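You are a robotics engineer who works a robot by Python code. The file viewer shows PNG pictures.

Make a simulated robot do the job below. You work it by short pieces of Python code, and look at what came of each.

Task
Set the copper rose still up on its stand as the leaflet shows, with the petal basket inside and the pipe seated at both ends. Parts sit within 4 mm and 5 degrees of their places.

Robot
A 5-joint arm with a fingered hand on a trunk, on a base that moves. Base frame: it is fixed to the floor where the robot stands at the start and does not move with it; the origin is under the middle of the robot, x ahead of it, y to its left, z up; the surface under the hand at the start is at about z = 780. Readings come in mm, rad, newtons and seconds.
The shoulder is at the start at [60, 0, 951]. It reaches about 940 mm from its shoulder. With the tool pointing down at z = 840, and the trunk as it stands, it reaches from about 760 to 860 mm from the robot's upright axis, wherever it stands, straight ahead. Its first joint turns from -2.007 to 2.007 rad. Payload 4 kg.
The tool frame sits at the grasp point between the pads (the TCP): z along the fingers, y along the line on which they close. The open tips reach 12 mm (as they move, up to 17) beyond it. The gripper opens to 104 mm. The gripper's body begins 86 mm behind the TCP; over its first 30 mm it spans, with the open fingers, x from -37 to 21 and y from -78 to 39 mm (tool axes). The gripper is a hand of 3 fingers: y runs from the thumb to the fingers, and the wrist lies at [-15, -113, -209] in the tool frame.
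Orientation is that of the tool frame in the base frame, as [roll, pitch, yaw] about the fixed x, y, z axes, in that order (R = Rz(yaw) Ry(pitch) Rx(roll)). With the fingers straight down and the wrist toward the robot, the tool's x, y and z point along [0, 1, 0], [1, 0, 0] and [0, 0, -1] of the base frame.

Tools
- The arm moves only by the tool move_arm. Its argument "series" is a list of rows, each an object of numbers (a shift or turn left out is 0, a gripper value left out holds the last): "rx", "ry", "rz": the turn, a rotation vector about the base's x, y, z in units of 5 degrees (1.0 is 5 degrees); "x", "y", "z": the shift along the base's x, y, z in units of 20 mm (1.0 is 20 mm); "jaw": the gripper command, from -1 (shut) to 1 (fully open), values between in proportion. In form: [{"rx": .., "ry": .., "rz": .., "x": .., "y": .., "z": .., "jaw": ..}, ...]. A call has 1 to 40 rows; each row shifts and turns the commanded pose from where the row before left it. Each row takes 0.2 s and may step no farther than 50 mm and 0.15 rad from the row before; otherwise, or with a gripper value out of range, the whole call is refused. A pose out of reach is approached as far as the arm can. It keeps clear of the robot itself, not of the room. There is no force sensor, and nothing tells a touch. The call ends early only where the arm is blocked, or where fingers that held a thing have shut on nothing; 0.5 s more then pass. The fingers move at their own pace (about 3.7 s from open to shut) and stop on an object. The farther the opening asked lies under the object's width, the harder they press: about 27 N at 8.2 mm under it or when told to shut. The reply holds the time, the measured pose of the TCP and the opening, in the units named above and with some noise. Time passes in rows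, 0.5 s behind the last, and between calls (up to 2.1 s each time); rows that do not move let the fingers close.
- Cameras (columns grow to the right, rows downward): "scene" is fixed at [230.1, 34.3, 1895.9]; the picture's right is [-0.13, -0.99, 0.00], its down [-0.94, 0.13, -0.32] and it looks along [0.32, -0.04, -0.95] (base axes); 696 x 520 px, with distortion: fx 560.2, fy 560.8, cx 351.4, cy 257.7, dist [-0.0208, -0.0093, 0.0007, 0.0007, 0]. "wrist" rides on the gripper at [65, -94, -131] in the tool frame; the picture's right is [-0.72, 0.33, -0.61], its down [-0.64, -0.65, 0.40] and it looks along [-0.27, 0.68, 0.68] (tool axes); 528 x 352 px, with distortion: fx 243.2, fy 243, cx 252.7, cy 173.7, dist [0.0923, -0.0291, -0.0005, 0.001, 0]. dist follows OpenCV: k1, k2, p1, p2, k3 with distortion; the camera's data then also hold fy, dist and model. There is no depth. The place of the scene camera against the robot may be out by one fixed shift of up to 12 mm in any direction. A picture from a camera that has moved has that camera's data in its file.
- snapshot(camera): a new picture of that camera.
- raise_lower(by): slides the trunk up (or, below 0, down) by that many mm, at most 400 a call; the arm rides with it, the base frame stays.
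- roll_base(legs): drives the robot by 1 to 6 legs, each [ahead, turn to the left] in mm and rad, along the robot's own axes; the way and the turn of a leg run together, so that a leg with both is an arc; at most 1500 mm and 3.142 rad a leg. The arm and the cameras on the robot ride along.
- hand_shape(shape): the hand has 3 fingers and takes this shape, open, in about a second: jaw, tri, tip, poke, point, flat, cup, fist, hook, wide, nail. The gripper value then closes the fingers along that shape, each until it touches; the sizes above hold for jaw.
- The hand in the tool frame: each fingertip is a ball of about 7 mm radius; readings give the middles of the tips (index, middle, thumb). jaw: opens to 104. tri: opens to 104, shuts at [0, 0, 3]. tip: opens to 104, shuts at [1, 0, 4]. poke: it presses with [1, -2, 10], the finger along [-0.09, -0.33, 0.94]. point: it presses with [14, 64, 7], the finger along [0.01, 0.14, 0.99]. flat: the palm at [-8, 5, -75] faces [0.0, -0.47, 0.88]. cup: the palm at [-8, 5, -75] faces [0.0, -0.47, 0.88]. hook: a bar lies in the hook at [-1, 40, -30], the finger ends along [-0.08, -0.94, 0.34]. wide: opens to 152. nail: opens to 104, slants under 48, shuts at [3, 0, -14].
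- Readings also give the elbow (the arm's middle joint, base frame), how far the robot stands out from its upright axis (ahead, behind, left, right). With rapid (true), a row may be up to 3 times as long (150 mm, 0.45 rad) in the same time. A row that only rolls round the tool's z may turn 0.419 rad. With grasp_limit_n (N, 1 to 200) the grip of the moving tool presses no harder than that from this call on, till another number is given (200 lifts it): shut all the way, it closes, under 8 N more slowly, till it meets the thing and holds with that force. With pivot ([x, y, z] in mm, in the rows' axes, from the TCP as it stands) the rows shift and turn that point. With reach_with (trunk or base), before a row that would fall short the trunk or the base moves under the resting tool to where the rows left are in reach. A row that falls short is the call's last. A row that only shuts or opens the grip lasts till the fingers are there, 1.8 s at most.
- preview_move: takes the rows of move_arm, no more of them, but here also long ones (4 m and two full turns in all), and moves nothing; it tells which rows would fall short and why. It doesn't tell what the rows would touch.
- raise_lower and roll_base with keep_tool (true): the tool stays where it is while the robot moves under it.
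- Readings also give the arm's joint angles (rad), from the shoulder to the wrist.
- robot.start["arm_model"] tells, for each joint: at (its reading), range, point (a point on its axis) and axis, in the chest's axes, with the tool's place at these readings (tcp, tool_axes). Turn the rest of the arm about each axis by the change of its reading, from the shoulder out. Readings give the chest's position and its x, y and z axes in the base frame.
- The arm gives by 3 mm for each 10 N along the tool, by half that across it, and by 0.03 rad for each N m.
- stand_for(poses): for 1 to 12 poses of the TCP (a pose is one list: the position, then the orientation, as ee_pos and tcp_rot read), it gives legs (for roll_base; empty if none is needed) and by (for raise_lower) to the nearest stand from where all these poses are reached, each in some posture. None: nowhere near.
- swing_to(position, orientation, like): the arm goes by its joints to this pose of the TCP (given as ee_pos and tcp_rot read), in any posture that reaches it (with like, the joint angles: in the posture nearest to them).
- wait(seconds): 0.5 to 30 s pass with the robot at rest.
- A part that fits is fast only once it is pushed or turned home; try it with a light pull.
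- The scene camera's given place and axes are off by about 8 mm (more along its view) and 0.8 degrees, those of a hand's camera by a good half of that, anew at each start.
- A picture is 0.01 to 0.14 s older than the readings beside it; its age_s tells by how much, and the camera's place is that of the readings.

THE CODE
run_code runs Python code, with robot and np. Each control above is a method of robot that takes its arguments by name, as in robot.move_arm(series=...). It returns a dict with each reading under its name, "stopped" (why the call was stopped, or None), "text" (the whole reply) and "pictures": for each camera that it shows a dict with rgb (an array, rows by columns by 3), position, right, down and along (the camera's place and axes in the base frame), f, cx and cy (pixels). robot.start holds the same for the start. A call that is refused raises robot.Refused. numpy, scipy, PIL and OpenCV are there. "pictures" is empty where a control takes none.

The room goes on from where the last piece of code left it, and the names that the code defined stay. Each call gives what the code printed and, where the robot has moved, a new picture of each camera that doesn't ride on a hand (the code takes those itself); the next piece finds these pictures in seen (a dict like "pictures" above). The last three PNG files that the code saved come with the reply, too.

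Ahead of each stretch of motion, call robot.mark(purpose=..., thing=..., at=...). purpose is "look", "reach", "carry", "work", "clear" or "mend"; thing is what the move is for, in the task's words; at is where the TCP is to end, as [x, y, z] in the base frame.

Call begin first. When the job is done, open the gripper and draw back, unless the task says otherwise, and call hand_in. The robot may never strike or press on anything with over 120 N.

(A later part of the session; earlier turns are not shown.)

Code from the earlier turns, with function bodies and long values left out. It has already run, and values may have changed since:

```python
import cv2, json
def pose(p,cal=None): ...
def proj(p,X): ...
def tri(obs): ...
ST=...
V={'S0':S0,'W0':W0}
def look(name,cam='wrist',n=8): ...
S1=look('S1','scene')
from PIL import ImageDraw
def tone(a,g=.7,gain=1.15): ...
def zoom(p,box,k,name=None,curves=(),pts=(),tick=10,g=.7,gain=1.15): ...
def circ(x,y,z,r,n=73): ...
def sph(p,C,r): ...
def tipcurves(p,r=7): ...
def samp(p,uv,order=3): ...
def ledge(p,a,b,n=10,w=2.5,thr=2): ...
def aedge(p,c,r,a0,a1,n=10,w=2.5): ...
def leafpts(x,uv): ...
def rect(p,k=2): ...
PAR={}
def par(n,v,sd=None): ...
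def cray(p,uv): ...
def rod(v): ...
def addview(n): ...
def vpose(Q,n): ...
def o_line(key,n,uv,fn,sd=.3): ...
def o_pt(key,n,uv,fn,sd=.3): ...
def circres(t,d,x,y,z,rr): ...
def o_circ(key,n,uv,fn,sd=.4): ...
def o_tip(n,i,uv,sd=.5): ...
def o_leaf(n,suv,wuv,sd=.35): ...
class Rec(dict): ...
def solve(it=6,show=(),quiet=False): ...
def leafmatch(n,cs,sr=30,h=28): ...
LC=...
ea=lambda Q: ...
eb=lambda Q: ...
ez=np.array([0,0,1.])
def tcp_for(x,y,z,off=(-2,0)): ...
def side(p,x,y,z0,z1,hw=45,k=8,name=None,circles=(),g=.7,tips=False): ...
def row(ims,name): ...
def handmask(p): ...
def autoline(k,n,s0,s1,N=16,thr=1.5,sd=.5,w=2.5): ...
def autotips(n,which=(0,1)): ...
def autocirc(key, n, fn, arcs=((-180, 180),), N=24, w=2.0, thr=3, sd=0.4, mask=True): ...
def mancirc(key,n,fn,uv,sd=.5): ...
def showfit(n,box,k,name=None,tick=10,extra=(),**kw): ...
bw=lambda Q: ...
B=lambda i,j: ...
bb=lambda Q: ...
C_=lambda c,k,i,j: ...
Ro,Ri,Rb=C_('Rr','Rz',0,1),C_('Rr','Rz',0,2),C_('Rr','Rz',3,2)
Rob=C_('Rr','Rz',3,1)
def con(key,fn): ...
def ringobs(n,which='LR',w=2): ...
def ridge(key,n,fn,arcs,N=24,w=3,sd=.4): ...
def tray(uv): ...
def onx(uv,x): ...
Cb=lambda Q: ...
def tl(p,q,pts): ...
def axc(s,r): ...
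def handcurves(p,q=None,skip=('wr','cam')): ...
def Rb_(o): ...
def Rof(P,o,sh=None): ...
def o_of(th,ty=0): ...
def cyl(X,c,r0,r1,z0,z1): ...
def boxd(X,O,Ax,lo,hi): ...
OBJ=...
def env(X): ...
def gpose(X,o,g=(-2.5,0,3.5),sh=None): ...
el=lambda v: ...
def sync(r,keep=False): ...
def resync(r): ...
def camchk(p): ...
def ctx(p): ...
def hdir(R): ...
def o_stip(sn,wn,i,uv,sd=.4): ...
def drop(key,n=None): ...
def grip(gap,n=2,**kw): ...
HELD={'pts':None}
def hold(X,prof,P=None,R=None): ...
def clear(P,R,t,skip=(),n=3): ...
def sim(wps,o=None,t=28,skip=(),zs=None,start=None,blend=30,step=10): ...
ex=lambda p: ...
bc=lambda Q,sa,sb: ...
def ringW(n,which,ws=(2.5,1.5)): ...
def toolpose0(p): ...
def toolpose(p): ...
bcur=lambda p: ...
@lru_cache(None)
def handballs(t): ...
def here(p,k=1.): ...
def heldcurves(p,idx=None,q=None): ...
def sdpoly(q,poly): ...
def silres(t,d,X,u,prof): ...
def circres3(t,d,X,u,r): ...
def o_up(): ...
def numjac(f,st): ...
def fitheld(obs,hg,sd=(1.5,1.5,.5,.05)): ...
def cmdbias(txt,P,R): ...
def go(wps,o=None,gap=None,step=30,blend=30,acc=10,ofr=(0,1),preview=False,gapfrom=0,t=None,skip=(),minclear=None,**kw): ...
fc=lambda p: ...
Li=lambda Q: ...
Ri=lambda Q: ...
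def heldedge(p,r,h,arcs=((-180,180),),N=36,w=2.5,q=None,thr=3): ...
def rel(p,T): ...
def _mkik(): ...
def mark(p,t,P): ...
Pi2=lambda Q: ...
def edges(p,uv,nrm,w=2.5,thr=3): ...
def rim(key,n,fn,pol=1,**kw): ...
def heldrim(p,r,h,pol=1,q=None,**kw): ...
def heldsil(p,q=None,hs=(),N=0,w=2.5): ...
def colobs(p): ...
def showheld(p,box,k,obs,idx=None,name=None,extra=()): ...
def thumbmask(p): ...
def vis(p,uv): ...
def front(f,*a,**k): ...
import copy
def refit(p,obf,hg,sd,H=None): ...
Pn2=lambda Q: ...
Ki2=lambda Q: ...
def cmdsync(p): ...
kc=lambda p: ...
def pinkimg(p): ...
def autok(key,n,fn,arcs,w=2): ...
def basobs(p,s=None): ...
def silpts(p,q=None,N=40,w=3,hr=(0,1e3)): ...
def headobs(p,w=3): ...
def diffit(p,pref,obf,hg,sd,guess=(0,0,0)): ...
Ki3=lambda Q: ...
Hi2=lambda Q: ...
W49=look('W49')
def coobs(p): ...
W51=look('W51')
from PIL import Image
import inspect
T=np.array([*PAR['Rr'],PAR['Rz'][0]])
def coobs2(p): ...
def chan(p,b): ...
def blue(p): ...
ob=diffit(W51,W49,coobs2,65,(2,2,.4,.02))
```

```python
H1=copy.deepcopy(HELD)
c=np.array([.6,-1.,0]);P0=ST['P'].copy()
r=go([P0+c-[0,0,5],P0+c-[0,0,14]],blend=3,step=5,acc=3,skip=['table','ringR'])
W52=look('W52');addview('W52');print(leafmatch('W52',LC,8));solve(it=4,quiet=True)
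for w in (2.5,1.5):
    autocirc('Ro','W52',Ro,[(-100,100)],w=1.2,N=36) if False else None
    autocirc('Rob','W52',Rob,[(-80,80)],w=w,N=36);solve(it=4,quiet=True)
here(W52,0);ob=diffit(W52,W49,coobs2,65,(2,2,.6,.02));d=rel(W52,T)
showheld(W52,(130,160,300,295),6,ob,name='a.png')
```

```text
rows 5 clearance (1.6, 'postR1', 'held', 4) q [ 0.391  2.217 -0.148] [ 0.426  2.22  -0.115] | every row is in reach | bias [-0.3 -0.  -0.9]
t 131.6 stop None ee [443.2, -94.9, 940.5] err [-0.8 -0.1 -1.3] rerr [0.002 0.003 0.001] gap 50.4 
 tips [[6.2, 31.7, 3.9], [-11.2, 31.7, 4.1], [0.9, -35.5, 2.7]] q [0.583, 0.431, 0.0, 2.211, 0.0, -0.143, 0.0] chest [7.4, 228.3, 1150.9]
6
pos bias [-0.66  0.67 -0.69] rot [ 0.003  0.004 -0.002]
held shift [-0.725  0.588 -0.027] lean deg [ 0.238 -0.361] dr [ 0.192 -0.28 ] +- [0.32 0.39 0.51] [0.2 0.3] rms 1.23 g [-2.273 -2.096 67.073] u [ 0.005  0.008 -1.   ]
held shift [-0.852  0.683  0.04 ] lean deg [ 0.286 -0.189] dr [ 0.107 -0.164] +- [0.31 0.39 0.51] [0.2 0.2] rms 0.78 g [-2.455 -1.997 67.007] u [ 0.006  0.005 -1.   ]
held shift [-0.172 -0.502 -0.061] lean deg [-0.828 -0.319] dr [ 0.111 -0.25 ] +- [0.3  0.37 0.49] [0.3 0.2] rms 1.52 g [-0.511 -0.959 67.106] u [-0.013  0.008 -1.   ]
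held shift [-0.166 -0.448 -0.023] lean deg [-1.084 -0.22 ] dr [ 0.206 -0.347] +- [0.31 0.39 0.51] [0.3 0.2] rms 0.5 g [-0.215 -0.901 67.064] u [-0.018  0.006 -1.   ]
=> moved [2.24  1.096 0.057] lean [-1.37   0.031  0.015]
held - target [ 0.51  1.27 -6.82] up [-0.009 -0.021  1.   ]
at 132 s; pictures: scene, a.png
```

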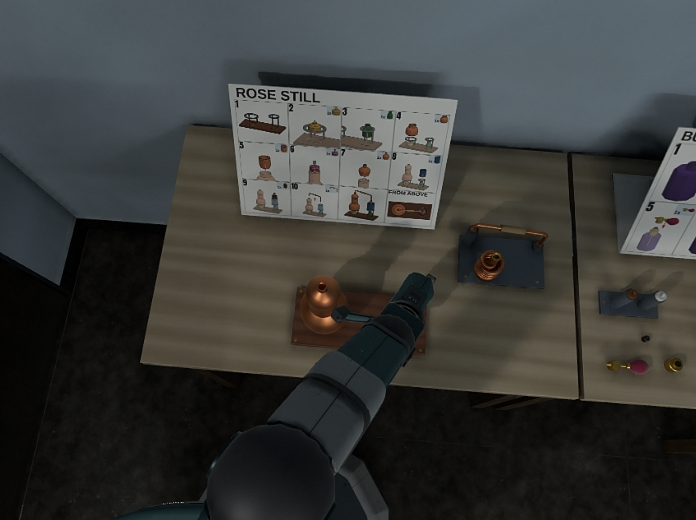

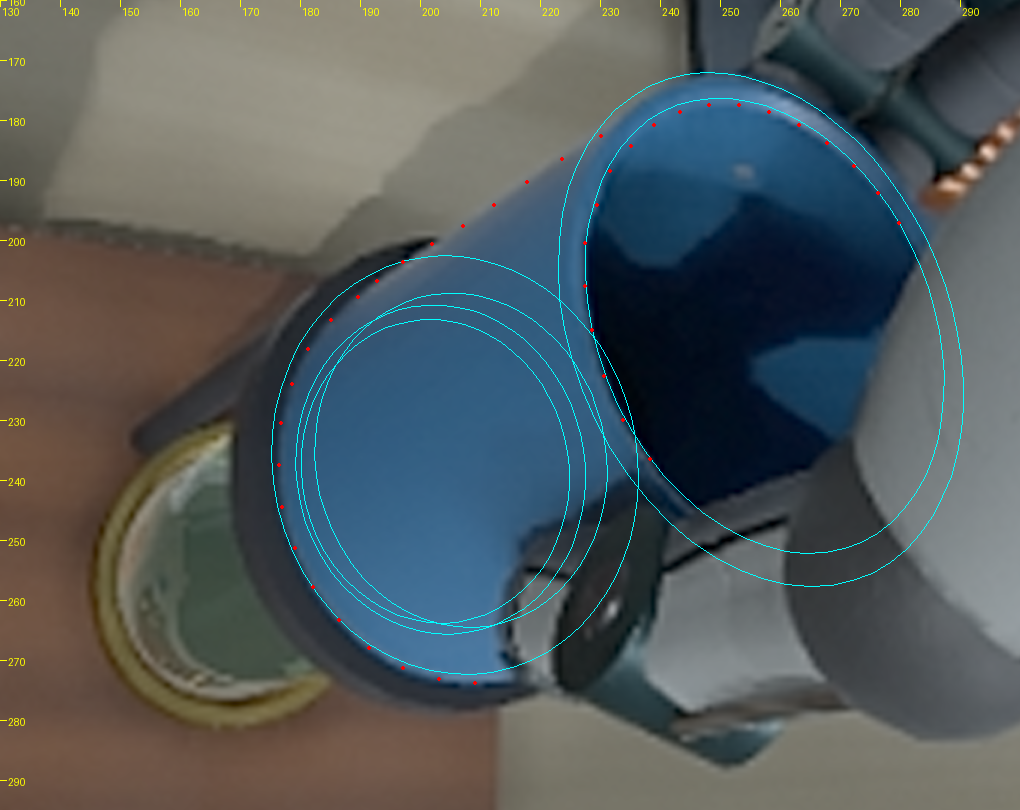

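```python
r=go([ST['P']+[0,-.8,-4]],step=3,acc=3,skip=['table','ringR'])
W53=look('W53');addview('W53');print(leafmatch('W53',LC,8));solve(it=4,quiet=True)
for w in (2.5,1.5):
    autocirc('Rob','W53',Rob,[(-80,80)],w=w,N=36);solve(it=4,quiet=True)
here(W53,0);ob=diffit(W53,W49,coobs2,65,(2,2,2,.02));d=rel(W53,T)
row([zoom(W52,(150,160,300,290),5),showheld(W53,(150,160,300,290),5,ob)],'a.png')
```

```text
rows 3 clearance (-1.1, 'postR-1', 'held', 2) q [ 0.429  2.216 -0.158] [ 0.438  2.217 -0.15 ] | every row is in reach | bias [-0.3  0.1 -0.9]
t 132.3 stop None ee [444.6, -95.1, 940.0] err [0.6 0.5 2.2] rerr [-0.     0.003  0.001] gap 50.4 
 tips [[6.2, 31.7, 3.9], [-11.2, 31.7, 4.1], [0.9, -35.5, 2.7]] q [0.585, 0.436, 0.0, 2.21, 0.0, -0.147, -0.002] chest [7.2, 228.6, 1150.9]
6
pos bias [-0.88  0.41  2.47] rot [0.001 0.003 0.   ]
held shift [-0.77   0.519 -0.119] lean deg [ 0.239 -0.386] dr [ 0.212 -0.267] +- [0.51 0.67 0.91] [0.2 0.3] rms 1.21 g [-2.319 -2.057 67.165] u [ 0.005  0.009 -1.   ]
held shift [-0.834  0.689  0.064] lean deg [ 0.263 -0.191] dr [ 0.102 -0.197] +- [0.47 0.62 0.85] [0.2 0.3] rms 0.75 g [-2.411 -2.005 66.983] u [ 0.006  0.005 -1.   ]
held shift [-0.046 -0.463  0.057] lean deg [-0.637 -0.172] dr [ 0.229 -0.186] +- [0.45 0.62 0.84] [0.3 0.3] rms 1.44 g [-0.602 -0.832 66.992] u [-0.01   0.005 -1.   ]
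held shift [ 0.006 -0.46   0.027] lean deg [-0.769 -0.158] dr [ 0.207 -0.301] +- [0.48 0.67 0.89] [0.3 0.3] rms 0.48 g [-0.401 -0.818 67.02 ] u [-0.012  0.005 -1.   ]
=> moved [2.011 1.187 0.037] lean [-1.032 -0.033  0.008]
held - target [ 0.26 -0.12 -7.65] up [-0.007 -0.015  1.   ]
at 132 s; pictures: scene, a.png
```

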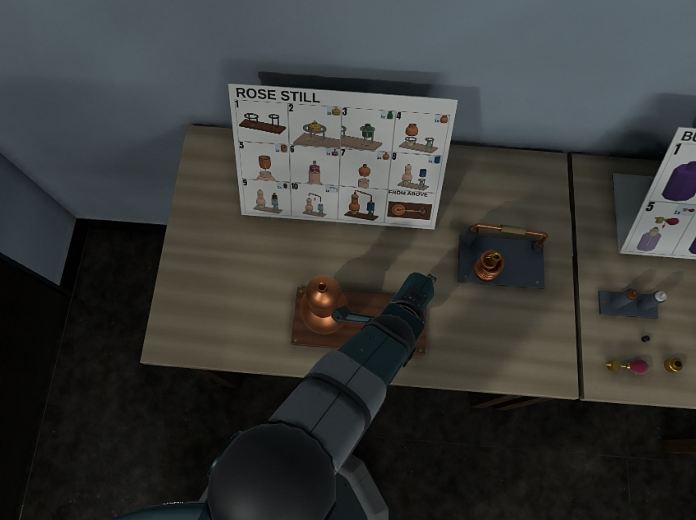

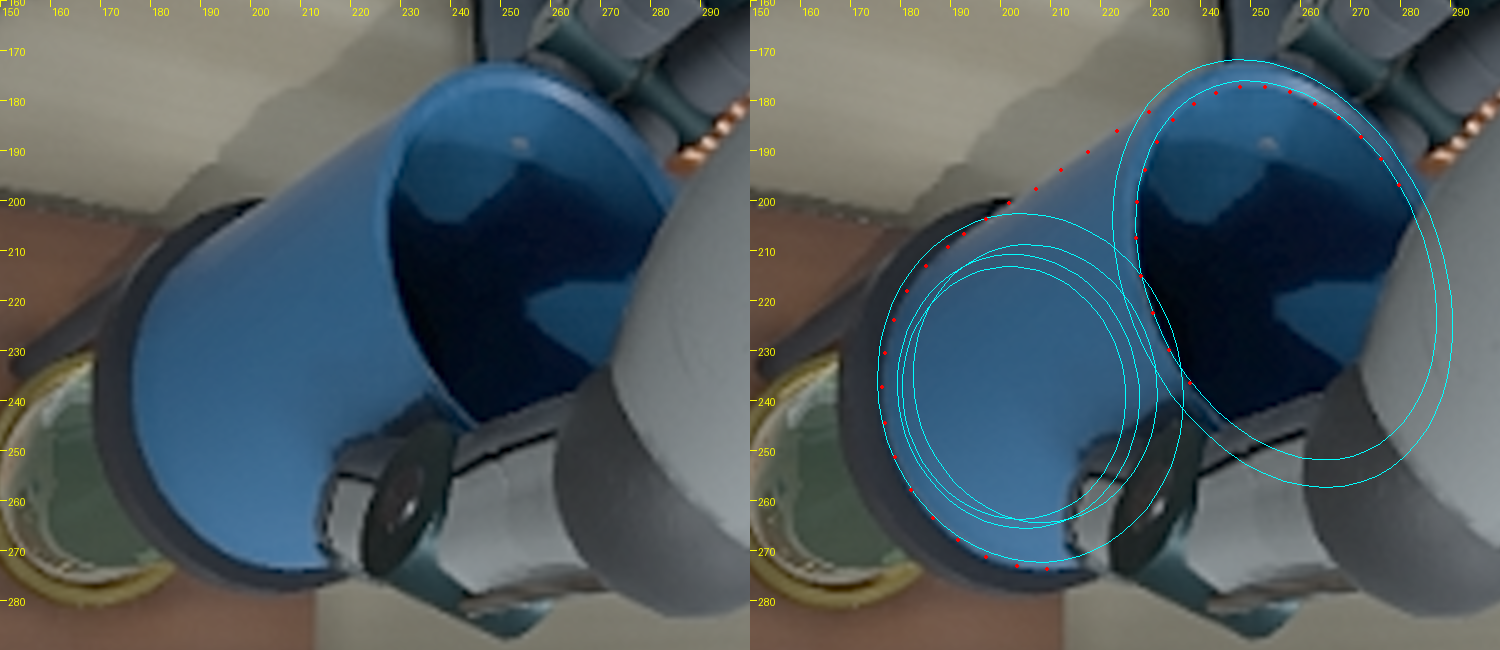

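```python
names=[]
for n,p in V.items():
    try:
        X=np.array([[532,-292,790.],[532,-292,895.]]);uv=proj(p,X);t,R=pose(p)
        ok=vis(p,uv) if n[0]=='W' else [True]*2
        inside=[(0<u<p['rgb'].shape[1] and 0<v<p['rgb'].shape[0]) for u,v in uv]
        if any(inside): print(n,uv.round(0).tolist(),ok,round(np.linalg.norm(t-X[1])),t.round(0))
    except Exception as e: print(n,e)
```

```text
S0 [[484.0, 270.0], [497.0, 254.0]] [True, True] 1115 [ 223.   41. 1913.]
S1 [[484.0, 270.0], [497.0, 254.0]] [True, True] 1115 [ 223.   41. 1913.]
S2 [[484.0, 270.0], [497.0, 254.0]] [True, True] 1115 [ 223.   41. 1913.]
S5 [[484.0, 270.0], [497.0, 254.0]] [True, True] 1115 [ 223.   41. 1913.]
W9 [[340.0, 59.0], [316.0, 0.0]] [ True False] 524 [292. 173. 913.]
W10 [[335.0, 70.0], [306.0, 6.0]] [ True  True] 459 [343. 126. 909.]
S10 [[484.0, 270.0], [497.0, 254.0]] [True, True] 1115 [ 223.   41. 1913.]
W11 [[334.0, 67.0], [306.0, 1.0]] [ True False] 458 [344. 126. 903.]
W12 [[292.0, 94.0], [262.0, 39.0]] [ True  True] 478 [297. 125. 908.]
W13 [[306.0, 121.0], [280.0, 73.0]] [False  True] 485 [296. 125. 970.]
W16 [[276.0, 124.0], [269.0, 68.0]] [ True  True] 437 [ 351.   77. 1042.]
S16 [[484.0, 270.0], [497.0, 254.0]] [True, True] 1115 [ 223.   41. 1913.]
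W17 [[196.0, 122.0], [167.0, 47.0]] [ True  True] 362 [331.   0. 968.]
S17 [[484.0, 270.0], [497.0, 254.0]] [True, True] 1115 [ 223.   41. 1913.]
W18 [[242.0, 115.0], [223.0, 34.0]] [ True  True] 333 [380.  -4. 965.]
S18 [[484.0, 270.0], [497.0, 254.0]] [True, True] 1115 [ 223.   41. 1913.]
W19 [[242.0, 111.0], [222.0, 26.0]] [ True  True] 331 [381.  -4. 957.]
W20 [[200.0, 119.0], [170.0, 41.0]] [ True  True] 356 [337.  -2. 963.]
W21 [[214.0, 147.0], [267.0, 94.0]] [ True  True] 252 [ 414. -107. 1018.]
S21 [[484.0, 270.0], [497.0, 254.0]] [True, True] 1115 [ 223.   41. 1913.]
W22 [[222.0, 137.0], [282.0, 78.0]] [ True  True] 242 [ 413. -107.  996.]
W23 [[346.0, 252.0], [402.0, 241.0]] [False False] 492 [ 411.  150. 1074.]
S23 [[484.0, 270.0], [497.0, 254.0]] [True, True] 1115 [ 223.   41. 1913.]
W24 [[351.0, 252.0], [410.0, 240.0]] [False False] 487 [ 412.  150. 1062.]
W25 [[339.0, 254.0], [393.0, 243.0]] [False False] 498 [ 411.  151. 1089.]
S26 [[484.0, 270.0], [497.0, 254.0]] [True, True] 1115 [ 223.   41. 1913.]
W28 [[327.0, 257.0], [376.0, 248.0]] [False  True] 511 [ 411.  151. 1119.]
W29 [[332.0, 255.0], [382.0, 244.0]] [False  True] 504 [ 411.  150. 1104.]
W30 [[335.0, 255.0], [387.0, 244.0]] [False False] 500 [ 411.  149. 1096.]
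W31 [[320.0, 257.0], [366.0, 248.0]] [False  True] 518 [ 410.  151. 1135.]
W32 [[323.0, 312.0], [378.0, 312.0]] [ True  True] 491 [ 509.  137. 1134.]
S32 [[484.0, 270.0], [497.0, 254.0]] [True, True] 1115 [ 223.   41. 1913.]
S33 [[484.0, 270.0], [497.0, 254.0]] [True, True] 1115 [ 223.   41. 1913.]
S36 [[484.0, 270.0], [497.0, 254.0]] [True, True] 1115 [ 223.   41. 1913.]
W37 [[255.0, 313.0], [301.0, 320.0]] [ True  True] 533 [ 375.  155. 1138.]
S37 [[484.0, 270.0], [497.0, 254.0]] [True, True] 1115 [ 223.   41. 1913.]
W38 [[260.0, 315.0], [308.0, 322.0]] [ True  True] 524 [ 377.  153. 1124.]
S38 [[484.0, 270.0], [497.0, 254.0]] [True, True] 1115 [ 223.   41. 1913.]
W39 [[273.0, 316.0], [326.0, 324.0]] [ True  True] 512 [ 377.  154. 1092.]
W40 [[260.0, 314.0], [308.0, 321.0]] [ True  True] 524 [ 376.  154. 1123.]
W41 [[358.0, 278.0], [458.0, 268.0]] [ True False] 327 [528.  23. 982.]
S41 [[484.0, 270.0], [497.0, 254.0]] [True, True] 1115 [ 223.   41. 1913.]
W42 [[386.0, 276.0], [511.0, 263.0]] [ True False] 318 [528.  22. 944.]
W43 [[387.0, 276.0], [511.0, 262.0]] [ True False] 318 [528.  22. 944.]
W44 [[316.0, 256.0], [361.0, 246.0]] [False False] 520 [ 416.  149. 1145.]
S44 [[484.0, 270.0], [497.0, 254.0]] [True, True] 1115 [ 223.   41. 1913.]
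W45 [[319.0, 255.0], [366.0, 246.0]] [False  True] 515 [ 417.  148. 1135.]
W46 [[322.0, 255.0], [370.0, 245.0]] [False  True] 510 [ 417.  148. 1126.]
W47 [[302.0, 259.0], [342.0, 250.0]] [False False] 543 [ 415.  151. 1187.]
S48 [[484.0, 270.0], [497.0, 254.0]] [True, True] 1115 [ 223.   41. 1913.]
W51 [[267.0, 186.0], [312.0, 160.0]] [False False] 384 [ 413.   17. 1088.]
W52 [[273.0, 183.0], [320.0, 156.0]] [False False] 377 [ 413.   18. 1073.]
W53 [[272.0, 183.0], [320.0, 156.0]] [False False] 375 [ 413.   17. 1072.]
at 132 s; pictures: none, as the robot has not moved
```

```python
row([side(V[n],532,-292,775,915,40,5) for n in ['W21','W22','W18','W17']],'a.png')
row([side(V[n],532,-292,775,915,40,5) for n in ['W16','W32','W41','W12']],'b.png')
row([zoom(S1,(450,210,560,300),7),zoom(V['W22'],(190,20,360,170),4.2)],'c.png')
```

```text
at 132 s; pictures: a.png, b.png, c.png
```

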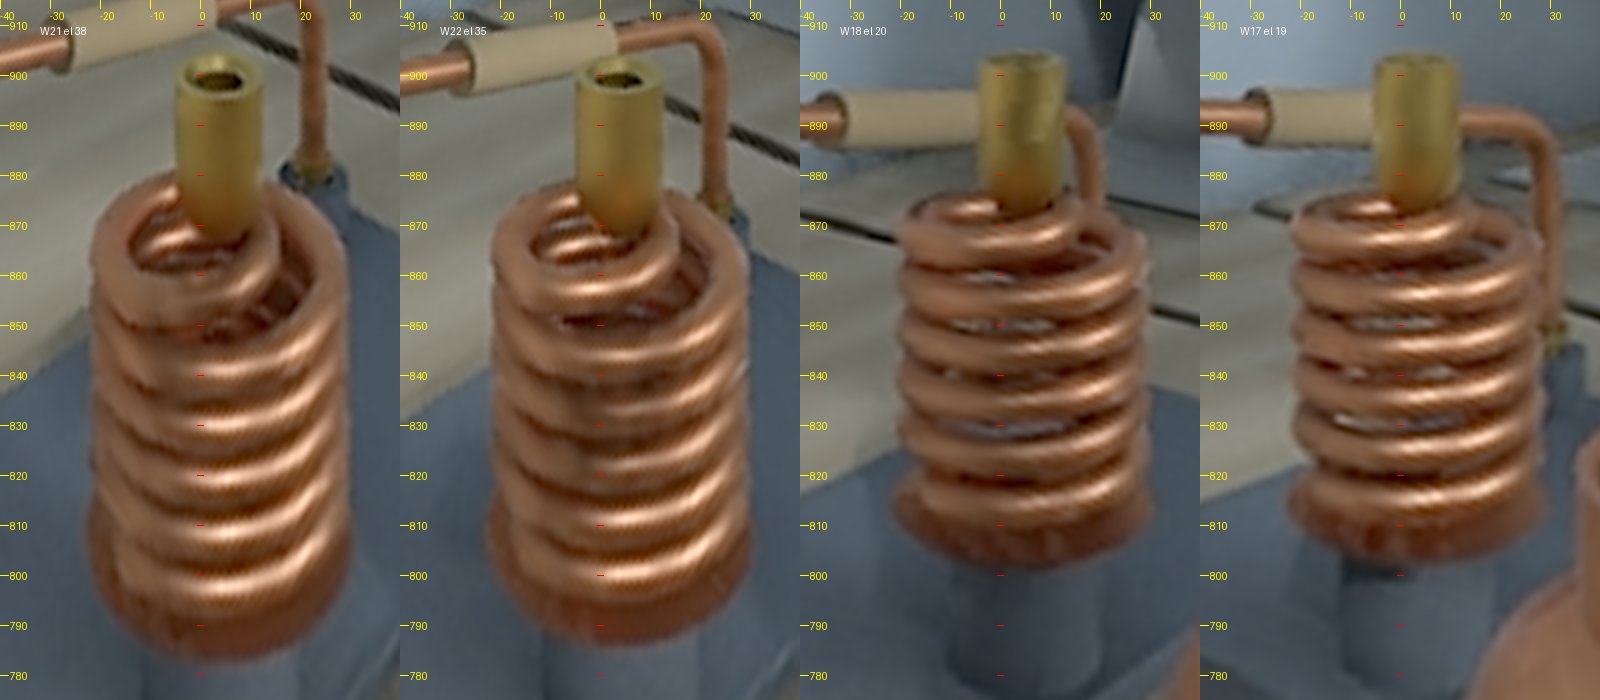

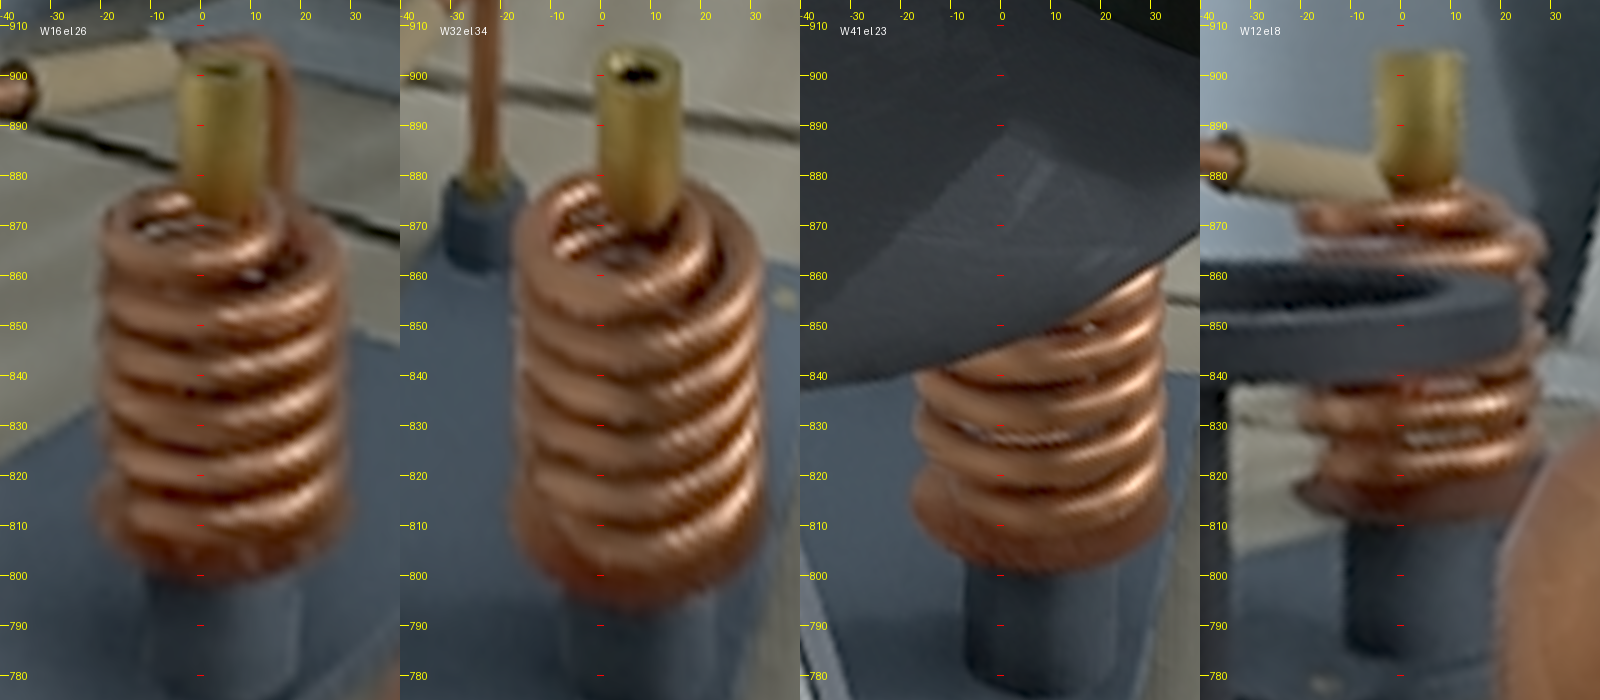

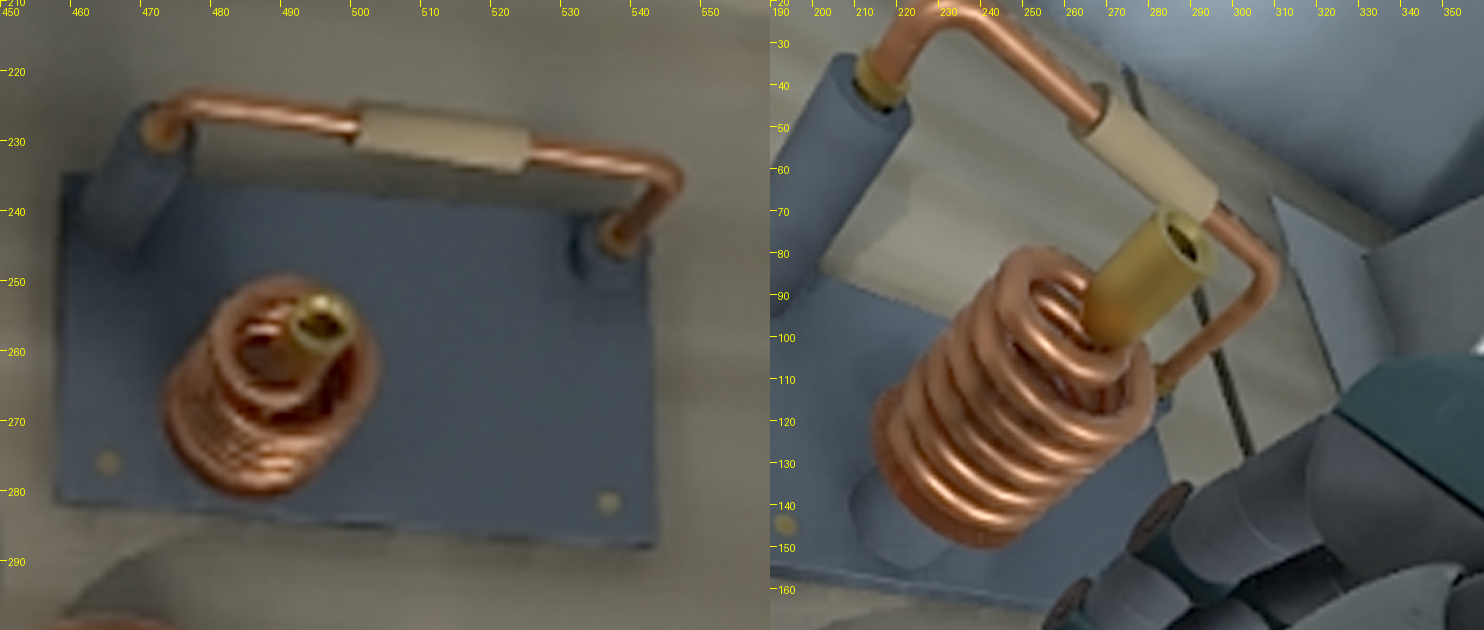

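```python
def sidept(p,x,y,a,z):
    t,R=pose(p);d=np.array([x,y])-t[:2];d/=np.linalg.norm(d);u=np.array([d[1],-d[0],0]);return proj(p,(np.array([x,y,z])+a*u)[None])[0]
ob=[(V[n],sidept(V[n],532,-292,a,z)) for n,a,z in [('W21',3.7,899.7),('W22',3.7,900),('W18',4.3,902.7),('W17',3.3,902.7),('W16',4.4,901.5),('W32',7.7,901),('W12',3.8,904.8)]]+[(S1,(496,255.6))]
X=tri(ob);print(X)
X=np.array(X[0] if isinstance(X,tuple) else X)
cs=[(X[2],8.3),(X[2]-26,8.3),(816,25),(785,14.5)]
row([side(V[n],X[0],X[1],775,915,40,5,circles=cs) for n in ['W22','W18','W32','W12']],'a.png')
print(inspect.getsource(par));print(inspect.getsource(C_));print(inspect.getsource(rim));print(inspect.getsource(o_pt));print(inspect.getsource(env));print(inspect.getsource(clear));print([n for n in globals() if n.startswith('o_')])
```

```text
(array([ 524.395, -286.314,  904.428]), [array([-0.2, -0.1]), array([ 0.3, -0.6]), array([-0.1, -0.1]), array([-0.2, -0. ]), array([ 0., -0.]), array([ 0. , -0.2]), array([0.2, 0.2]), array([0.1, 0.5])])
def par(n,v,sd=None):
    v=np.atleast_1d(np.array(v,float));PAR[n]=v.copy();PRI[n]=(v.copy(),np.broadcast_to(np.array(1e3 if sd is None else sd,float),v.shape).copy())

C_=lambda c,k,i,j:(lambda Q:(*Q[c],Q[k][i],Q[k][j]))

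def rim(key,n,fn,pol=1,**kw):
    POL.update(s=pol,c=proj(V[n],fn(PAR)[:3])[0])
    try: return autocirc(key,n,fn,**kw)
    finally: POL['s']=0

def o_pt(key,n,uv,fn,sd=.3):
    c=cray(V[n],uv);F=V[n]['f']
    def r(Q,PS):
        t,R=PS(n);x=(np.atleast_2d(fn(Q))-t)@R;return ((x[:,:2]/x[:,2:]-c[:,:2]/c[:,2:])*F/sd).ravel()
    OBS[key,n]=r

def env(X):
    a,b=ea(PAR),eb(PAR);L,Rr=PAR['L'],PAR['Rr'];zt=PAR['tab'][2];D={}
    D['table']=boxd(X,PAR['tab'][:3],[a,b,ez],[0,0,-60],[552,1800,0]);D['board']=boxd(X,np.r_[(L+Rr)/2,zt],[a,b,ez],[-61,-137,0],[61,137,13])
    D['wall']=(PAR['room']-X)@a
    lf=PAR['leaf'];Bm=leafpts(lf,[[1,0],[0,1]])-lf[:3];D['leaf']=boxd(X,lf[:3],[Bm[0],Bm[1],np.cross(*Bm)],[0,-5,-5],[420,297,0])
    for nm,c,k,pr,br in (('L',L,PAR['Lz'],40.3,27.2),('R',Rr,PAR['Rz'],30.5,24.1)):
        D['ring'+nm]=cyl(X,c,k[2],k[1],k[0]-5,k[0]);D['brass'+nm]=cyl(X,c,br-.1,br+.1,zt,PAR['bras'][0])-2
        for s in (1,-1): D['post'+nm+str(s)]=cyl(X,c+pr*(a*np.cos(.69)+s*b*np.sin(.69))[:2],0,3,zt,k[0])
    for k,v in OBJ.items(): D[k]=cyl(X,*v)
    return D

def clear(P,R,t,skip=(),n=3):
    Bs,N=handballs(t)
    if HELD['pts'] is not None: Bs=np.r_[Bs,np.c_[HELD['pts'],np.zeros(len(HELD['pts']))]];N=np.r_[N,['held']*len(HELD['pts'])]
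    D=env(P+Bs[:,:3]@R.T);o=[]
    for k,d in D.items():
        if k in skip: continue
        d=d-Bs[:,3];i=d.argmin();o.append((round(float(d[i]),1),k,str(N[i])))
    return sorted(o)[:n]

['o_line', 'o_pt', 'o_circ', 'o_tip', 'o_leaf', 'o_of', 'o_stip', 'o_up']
at 132 s; pictures: a.png
```

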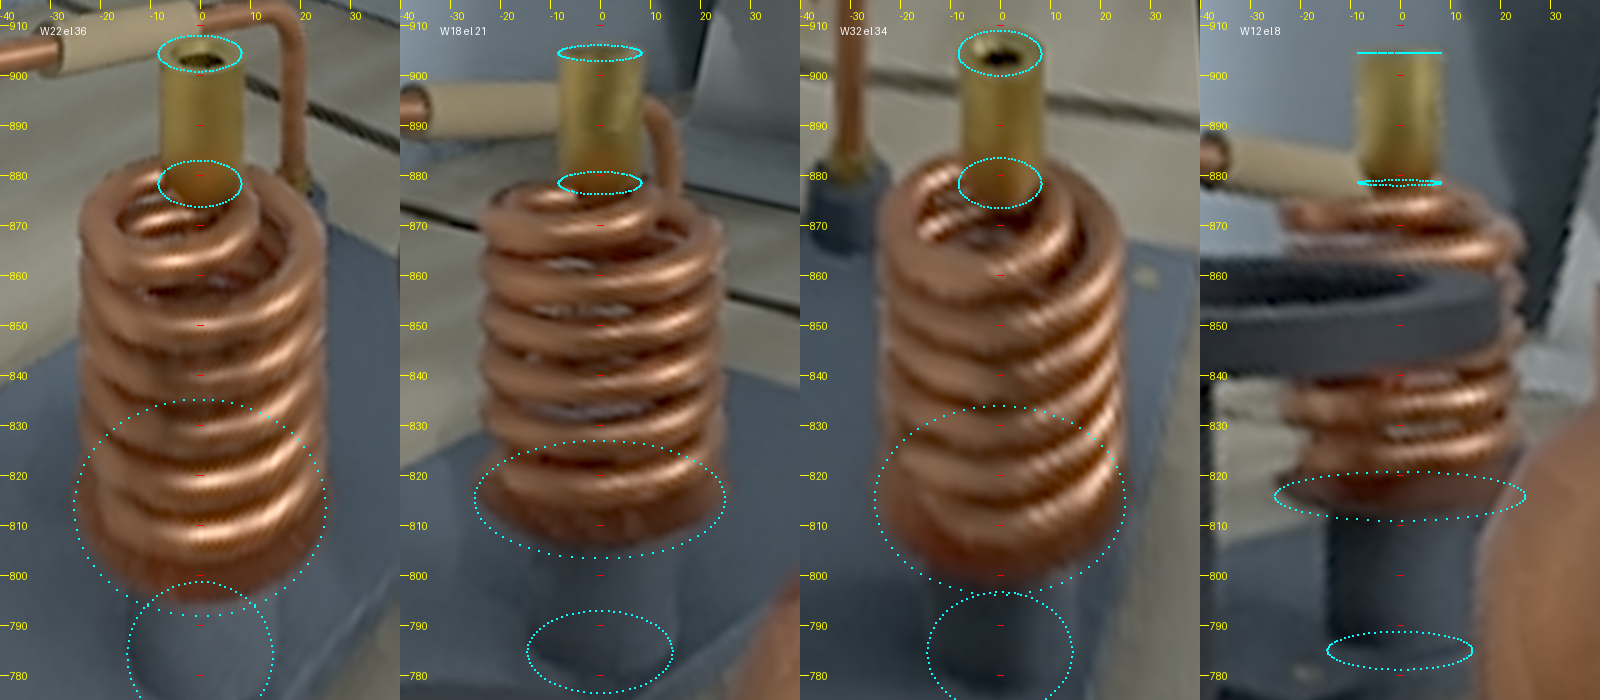

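```python
CX=X.copy()
def plane(p,C,u,a0,a1,z0,z1,k=5,curves=(),g=.7,pts=()):
    C=np.array([C[0],C[1],0.]);u=np.array([u[0],u[1],0.])
    A,Z=np.meshgrid(np.arange(a0,a1,1/k),np.arange(z1,z0,-1/k));X=C+A[...,None]*u+Z[...,None]*ez
    m=proj(p,X.reshape(-1,3)).reshape(*A.shape,2).astype(np.float32)
    im=Image.fromarray(tone(cv2.remap(p['rgb'].astype(np.float32),m[...,0],m[...,1],cv2.INTER_CUBIC),g));dr=ImageDraw.Draw(im)
    for z in range(int(np.ceil(z0/10)*10),int(z1),10): dr.line([(0,(z1-z)*k),(8,(z1-z)*k)],fill='yellow');dr.text((10,(z1-z)*k-5),str(z),fill='yellow')
    for a in range(int(np.ceil(a0/10)*10),int(a1),10): dr.line([((a-a0)*k,0),((a-a0)*k,8)],fill='yellow');dr.text(((a-a0)*k,10),str(a),fill='yellow')
    for c in curves: dr.line([((a-a0)*k,(z1-z)*k) for a,z in c],fill='cyan')
    dr.text((40,25),p.get('name',''),fill='white');return im
def col_(ims,name):
    im=Image.new('RGB',(max(i.width for i in ims),sum(i.height for i in ims)));y=0
    for i in ims: im.paste(i,(0,y));y+=i.height
    if name: im.save(name)
    return im
ub=-eb(PAR);print(ub)
f=lambda n:plane(V[n],(588,-340),ub,-100,100,775,915,4)
row([f('W21'),f('W22')],'a.png');row([f('W18'),f('W17')],'b.png');row([f('S1'),f('W16')],'c.png')
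```

```text
[ 0.215  0.977 -0.   ]
at 132 s; pictures: a.png, b.png, c.png
```

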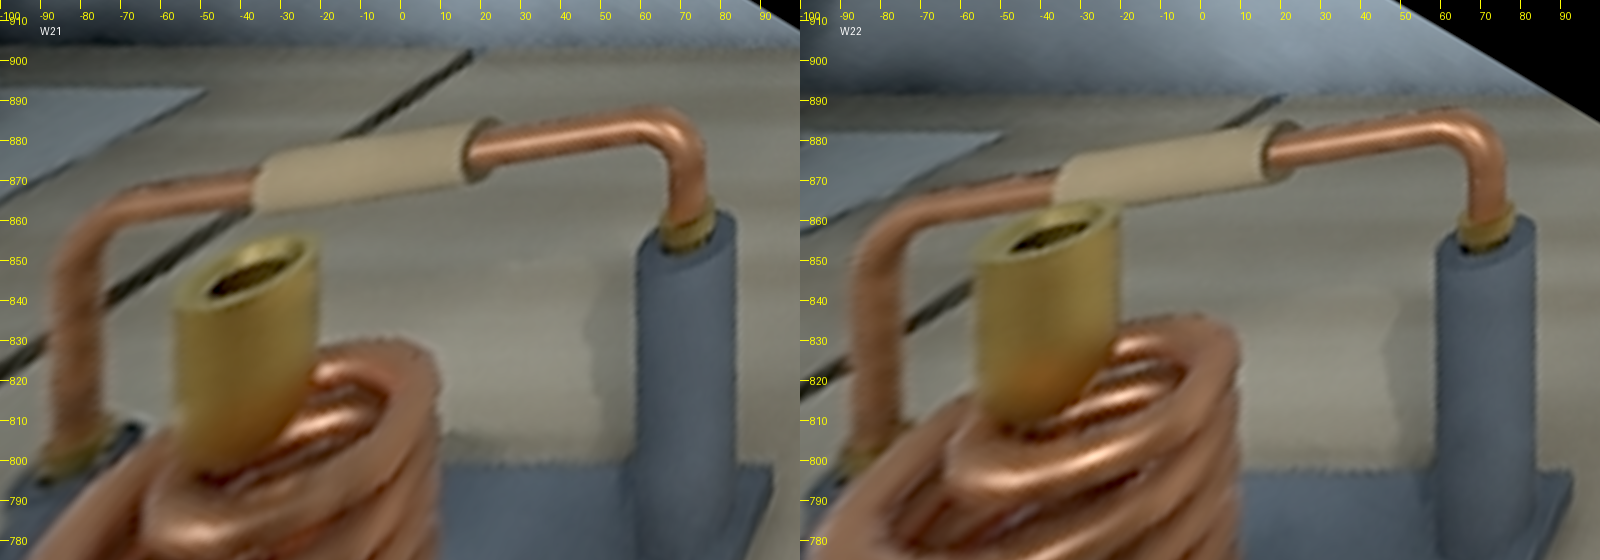

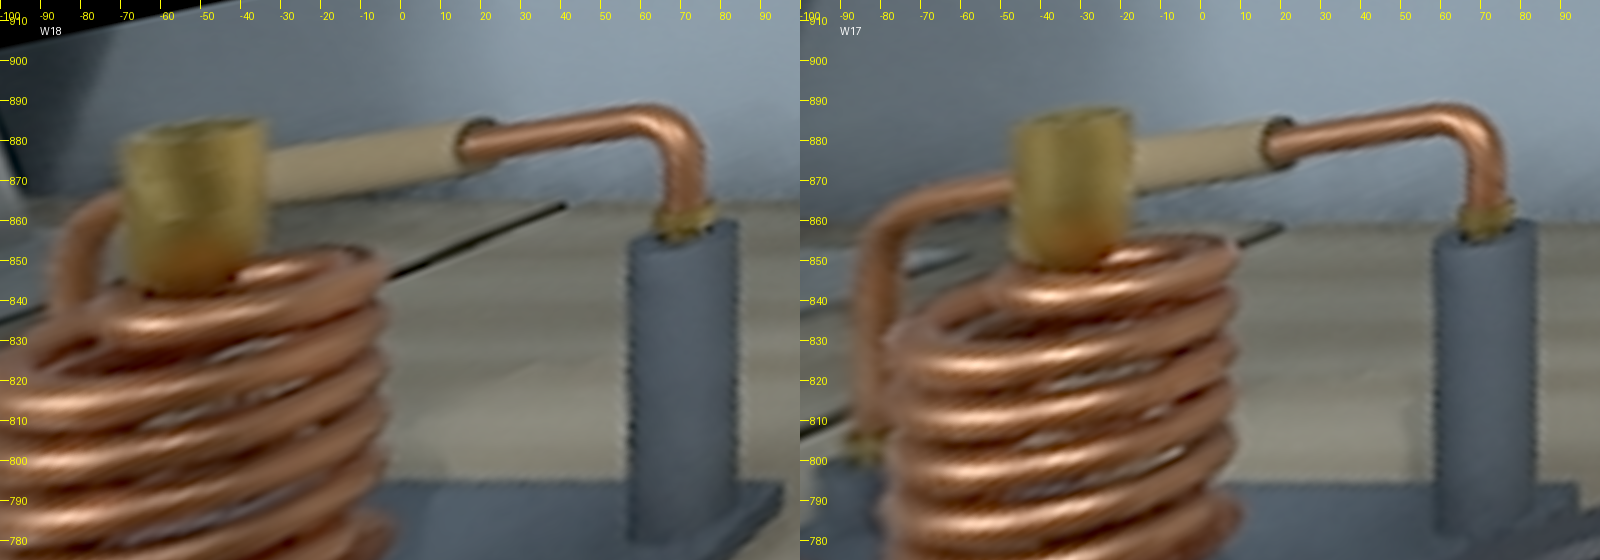

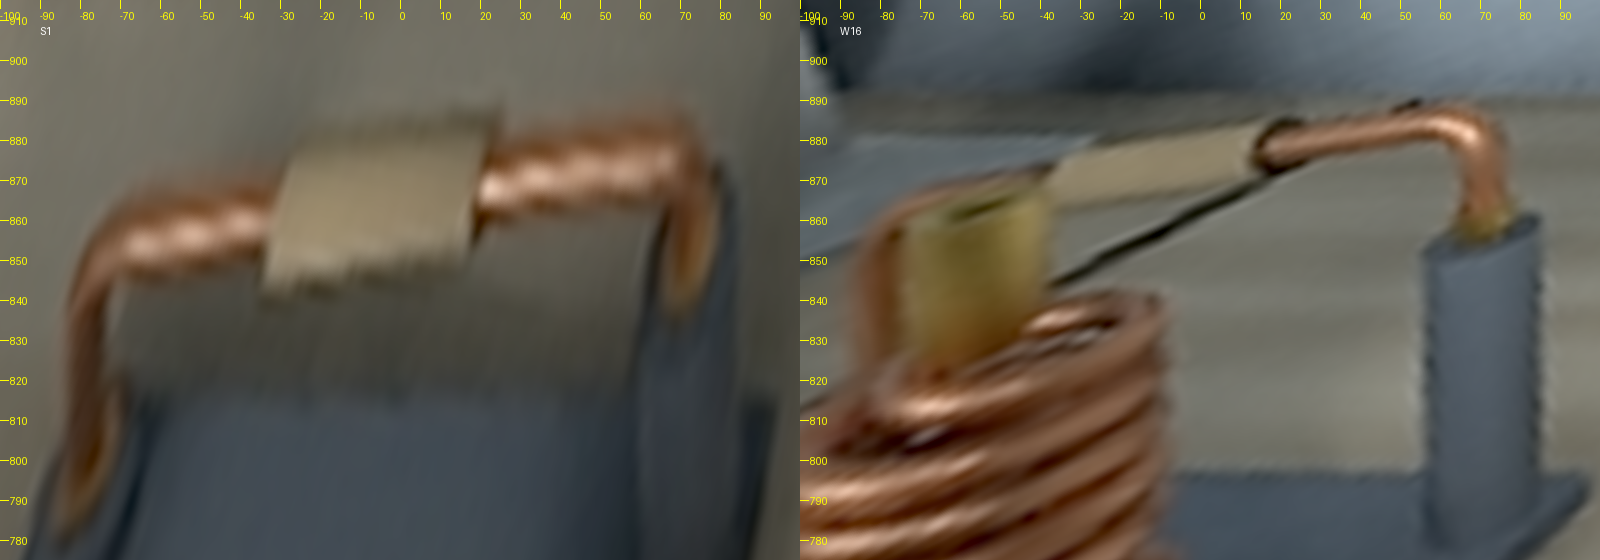

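```python
for n in ['W42','W43','W44','W45','W46']:
    p=V[n];print(n,p['rd']['fingertips'],p['rd'].get('gripper_opening',None),p['P'].round(1),p['Rt'][2].round(3))
print(ST['last'].keys())
print(OBJ)
row([zoom(V[n],(180,160,300,280),4) for n in ['W42','W43','W44']],'a.png')
```

```text
W42 [[6.3, 45.7, 4.3], [-11.3, 45.3, 4.1], [-0.1, -47.0, 3.1]] None [576.1 -82.5 811.9] [ 0.  0. -1.]
W43 [[6.3, 29.1, 3.8], [-11.2, 30.1, 4.7], [0.5, -35.8, 3.1]] None [576.1 -82.5 811.9] [ 0.  0. -1.]
W44 [[5.9, 28.0, 3.6], [-11.0, 28.8, 3.9], [1.2, -36.9, 3.6]] None [ 477.3   51.6 1014.6] [ 0.  0. -1.]
W45 [[5.9, 28.0, 3.6], [-10.6, 28.6, 4.8], [-0.4, -36.2, 3.1]] None [ 478.9   49.7 1004.3] [ 0.  0. -1.]
W46 [[5.9, 28.0, 3.6], [-10.6, 28.6, 4.8], [-0.4, -36.2, 3.1]] None [478.7  50.  993.3] [ 0.  0. -1.]
dict_keys(['stopped', 'text', 't', 'ee_pos', 'tcp_rot', 'finger_gap', 'shape', 'fingertips', 'joint angles', 'elbow', "joints allow a turn about the tool's z of", 'trunk travel left (down, up)', 'robot x, y, heading', 'stands out', 'chest position', 'chest axes', 'pictures'])
@lru_cache(None)
{'burner': (array([476.248,  51.852]), 0, 24, 792, 815), 'flask': (array([443.252, -93.964]), 0, 21, 792, 835), 'pot': (array([475.115,  52.343]), 0, 45, 850, 902), 'potneck': (array([473.827,  51.71 ]), 23, 26, 900, 929.6), 'column': (array([474.289,  50.244]), 0, 26.5, 929, 975), 'head': (array([474.289,  50.244]), 0, 29, 975, 1003), 'head2': (array([474.289,  50.244]), 0, 20, 1003, 1014), 'headneck': (array([474.289,  50.244]), 0, 8.3, 1003, 1031)}
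at 132 s; pictures: a.png
```

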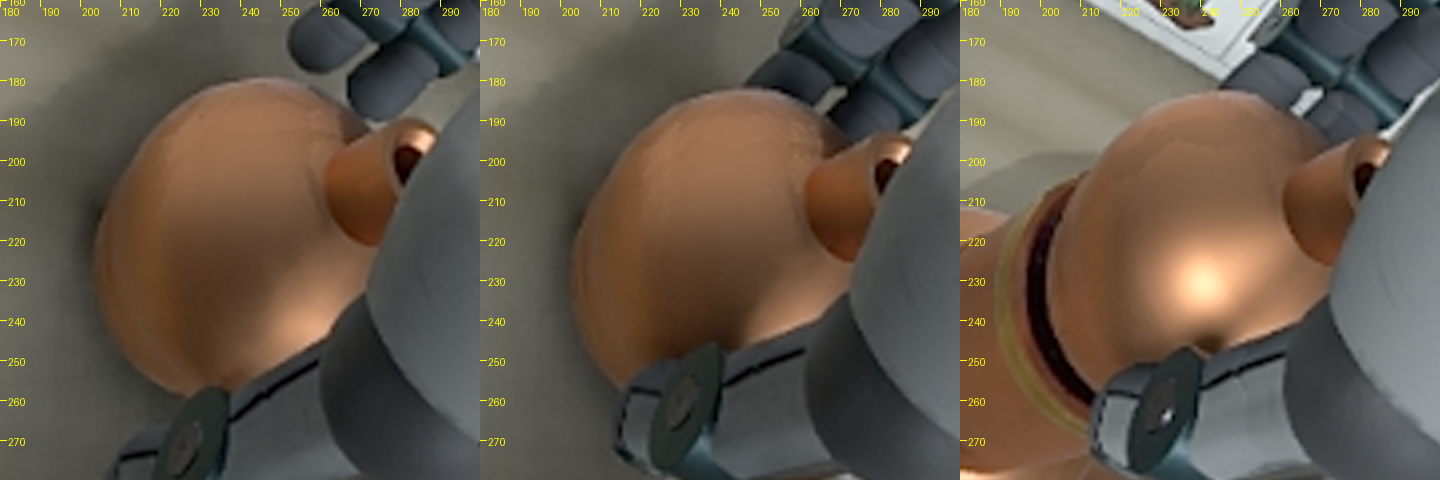

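```python
for n in ['W33','W34','W35','W36','W37','W38','W39','W40']:
    p=V[n];print(n,p['rd']['fingertips'],p['rd']['finger_gap'],p['P'].round(1),p['Rt'][2].round(3))
row([zoom(V[n],(190,170,300,280),4) for n in ['W34','W35','W36']],'a.png')
row([zoom(V[n],(190,170,300,280),4) for n in ['W37','W38','W39']],'b.png')
```

```text
W33 [[6.4, 21.4, 3.8], [-10.6, 21.2, 3.8], [-0.2, -22.0, 3.0]] 27.1 [919.7 271.5 857.6] [-0.375 -0.    -0.927]
W34 [[6.4, 21.4, 3.8], [-10.6, 21.2, 3.8], [-0.2, -22.0, 3.0]] 27.1 [919.7 271.5 831.1] [-0.375 -0.    -0.927]
W35 [[6.1, 10.1, 3.7], [-10.7, 9.3, 3.1], [0.6, -10.6, 3.8]] 5.4 [919.7 271.5 831.1] [-0.375 -0.    -0.927]
W36 [[6.1, 10.1, 3.7], [-10.8, 8.2, 4.3], [0.8, -10.9, 3.3]] 6.9 [ 501.1   85.8 1055.9] [-0.374  0.001 -0.928]
W37 [[6.1, 10.1, 3.7], [-10.8, 8.2, 4.3], [-0.1, -11.1, 3.8]] 5.6 [ 472.8   52.8 1032.1] [-0.291  0.016 -0.957]
W38 [[6.1, 10.1, 3.7], [-10.8, 8.2, 4.3], [-0.1, -11.1, 3.8]] 5.6 [ 473.6   51.9 1017.5] [-0.291  0.016 -0.957]
W39 [[6.1, 10.1, 3.7], [-10.6, 7.6, 3.7], [0.8, -11.3, 3.0]] 5.4 [473.   52.2 985.6] [-0.291  0.016 -0.957]
W40 [[5.6, 16.8, 3.4], [-10.9, 18.1, 4.5], [-0.1, -18.3, 2.5]] 18.5 [ 473.    52.2 1017.6] [-0.291  0.016 -0.957]
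at 132 s; pictures: a.png, b.png
```

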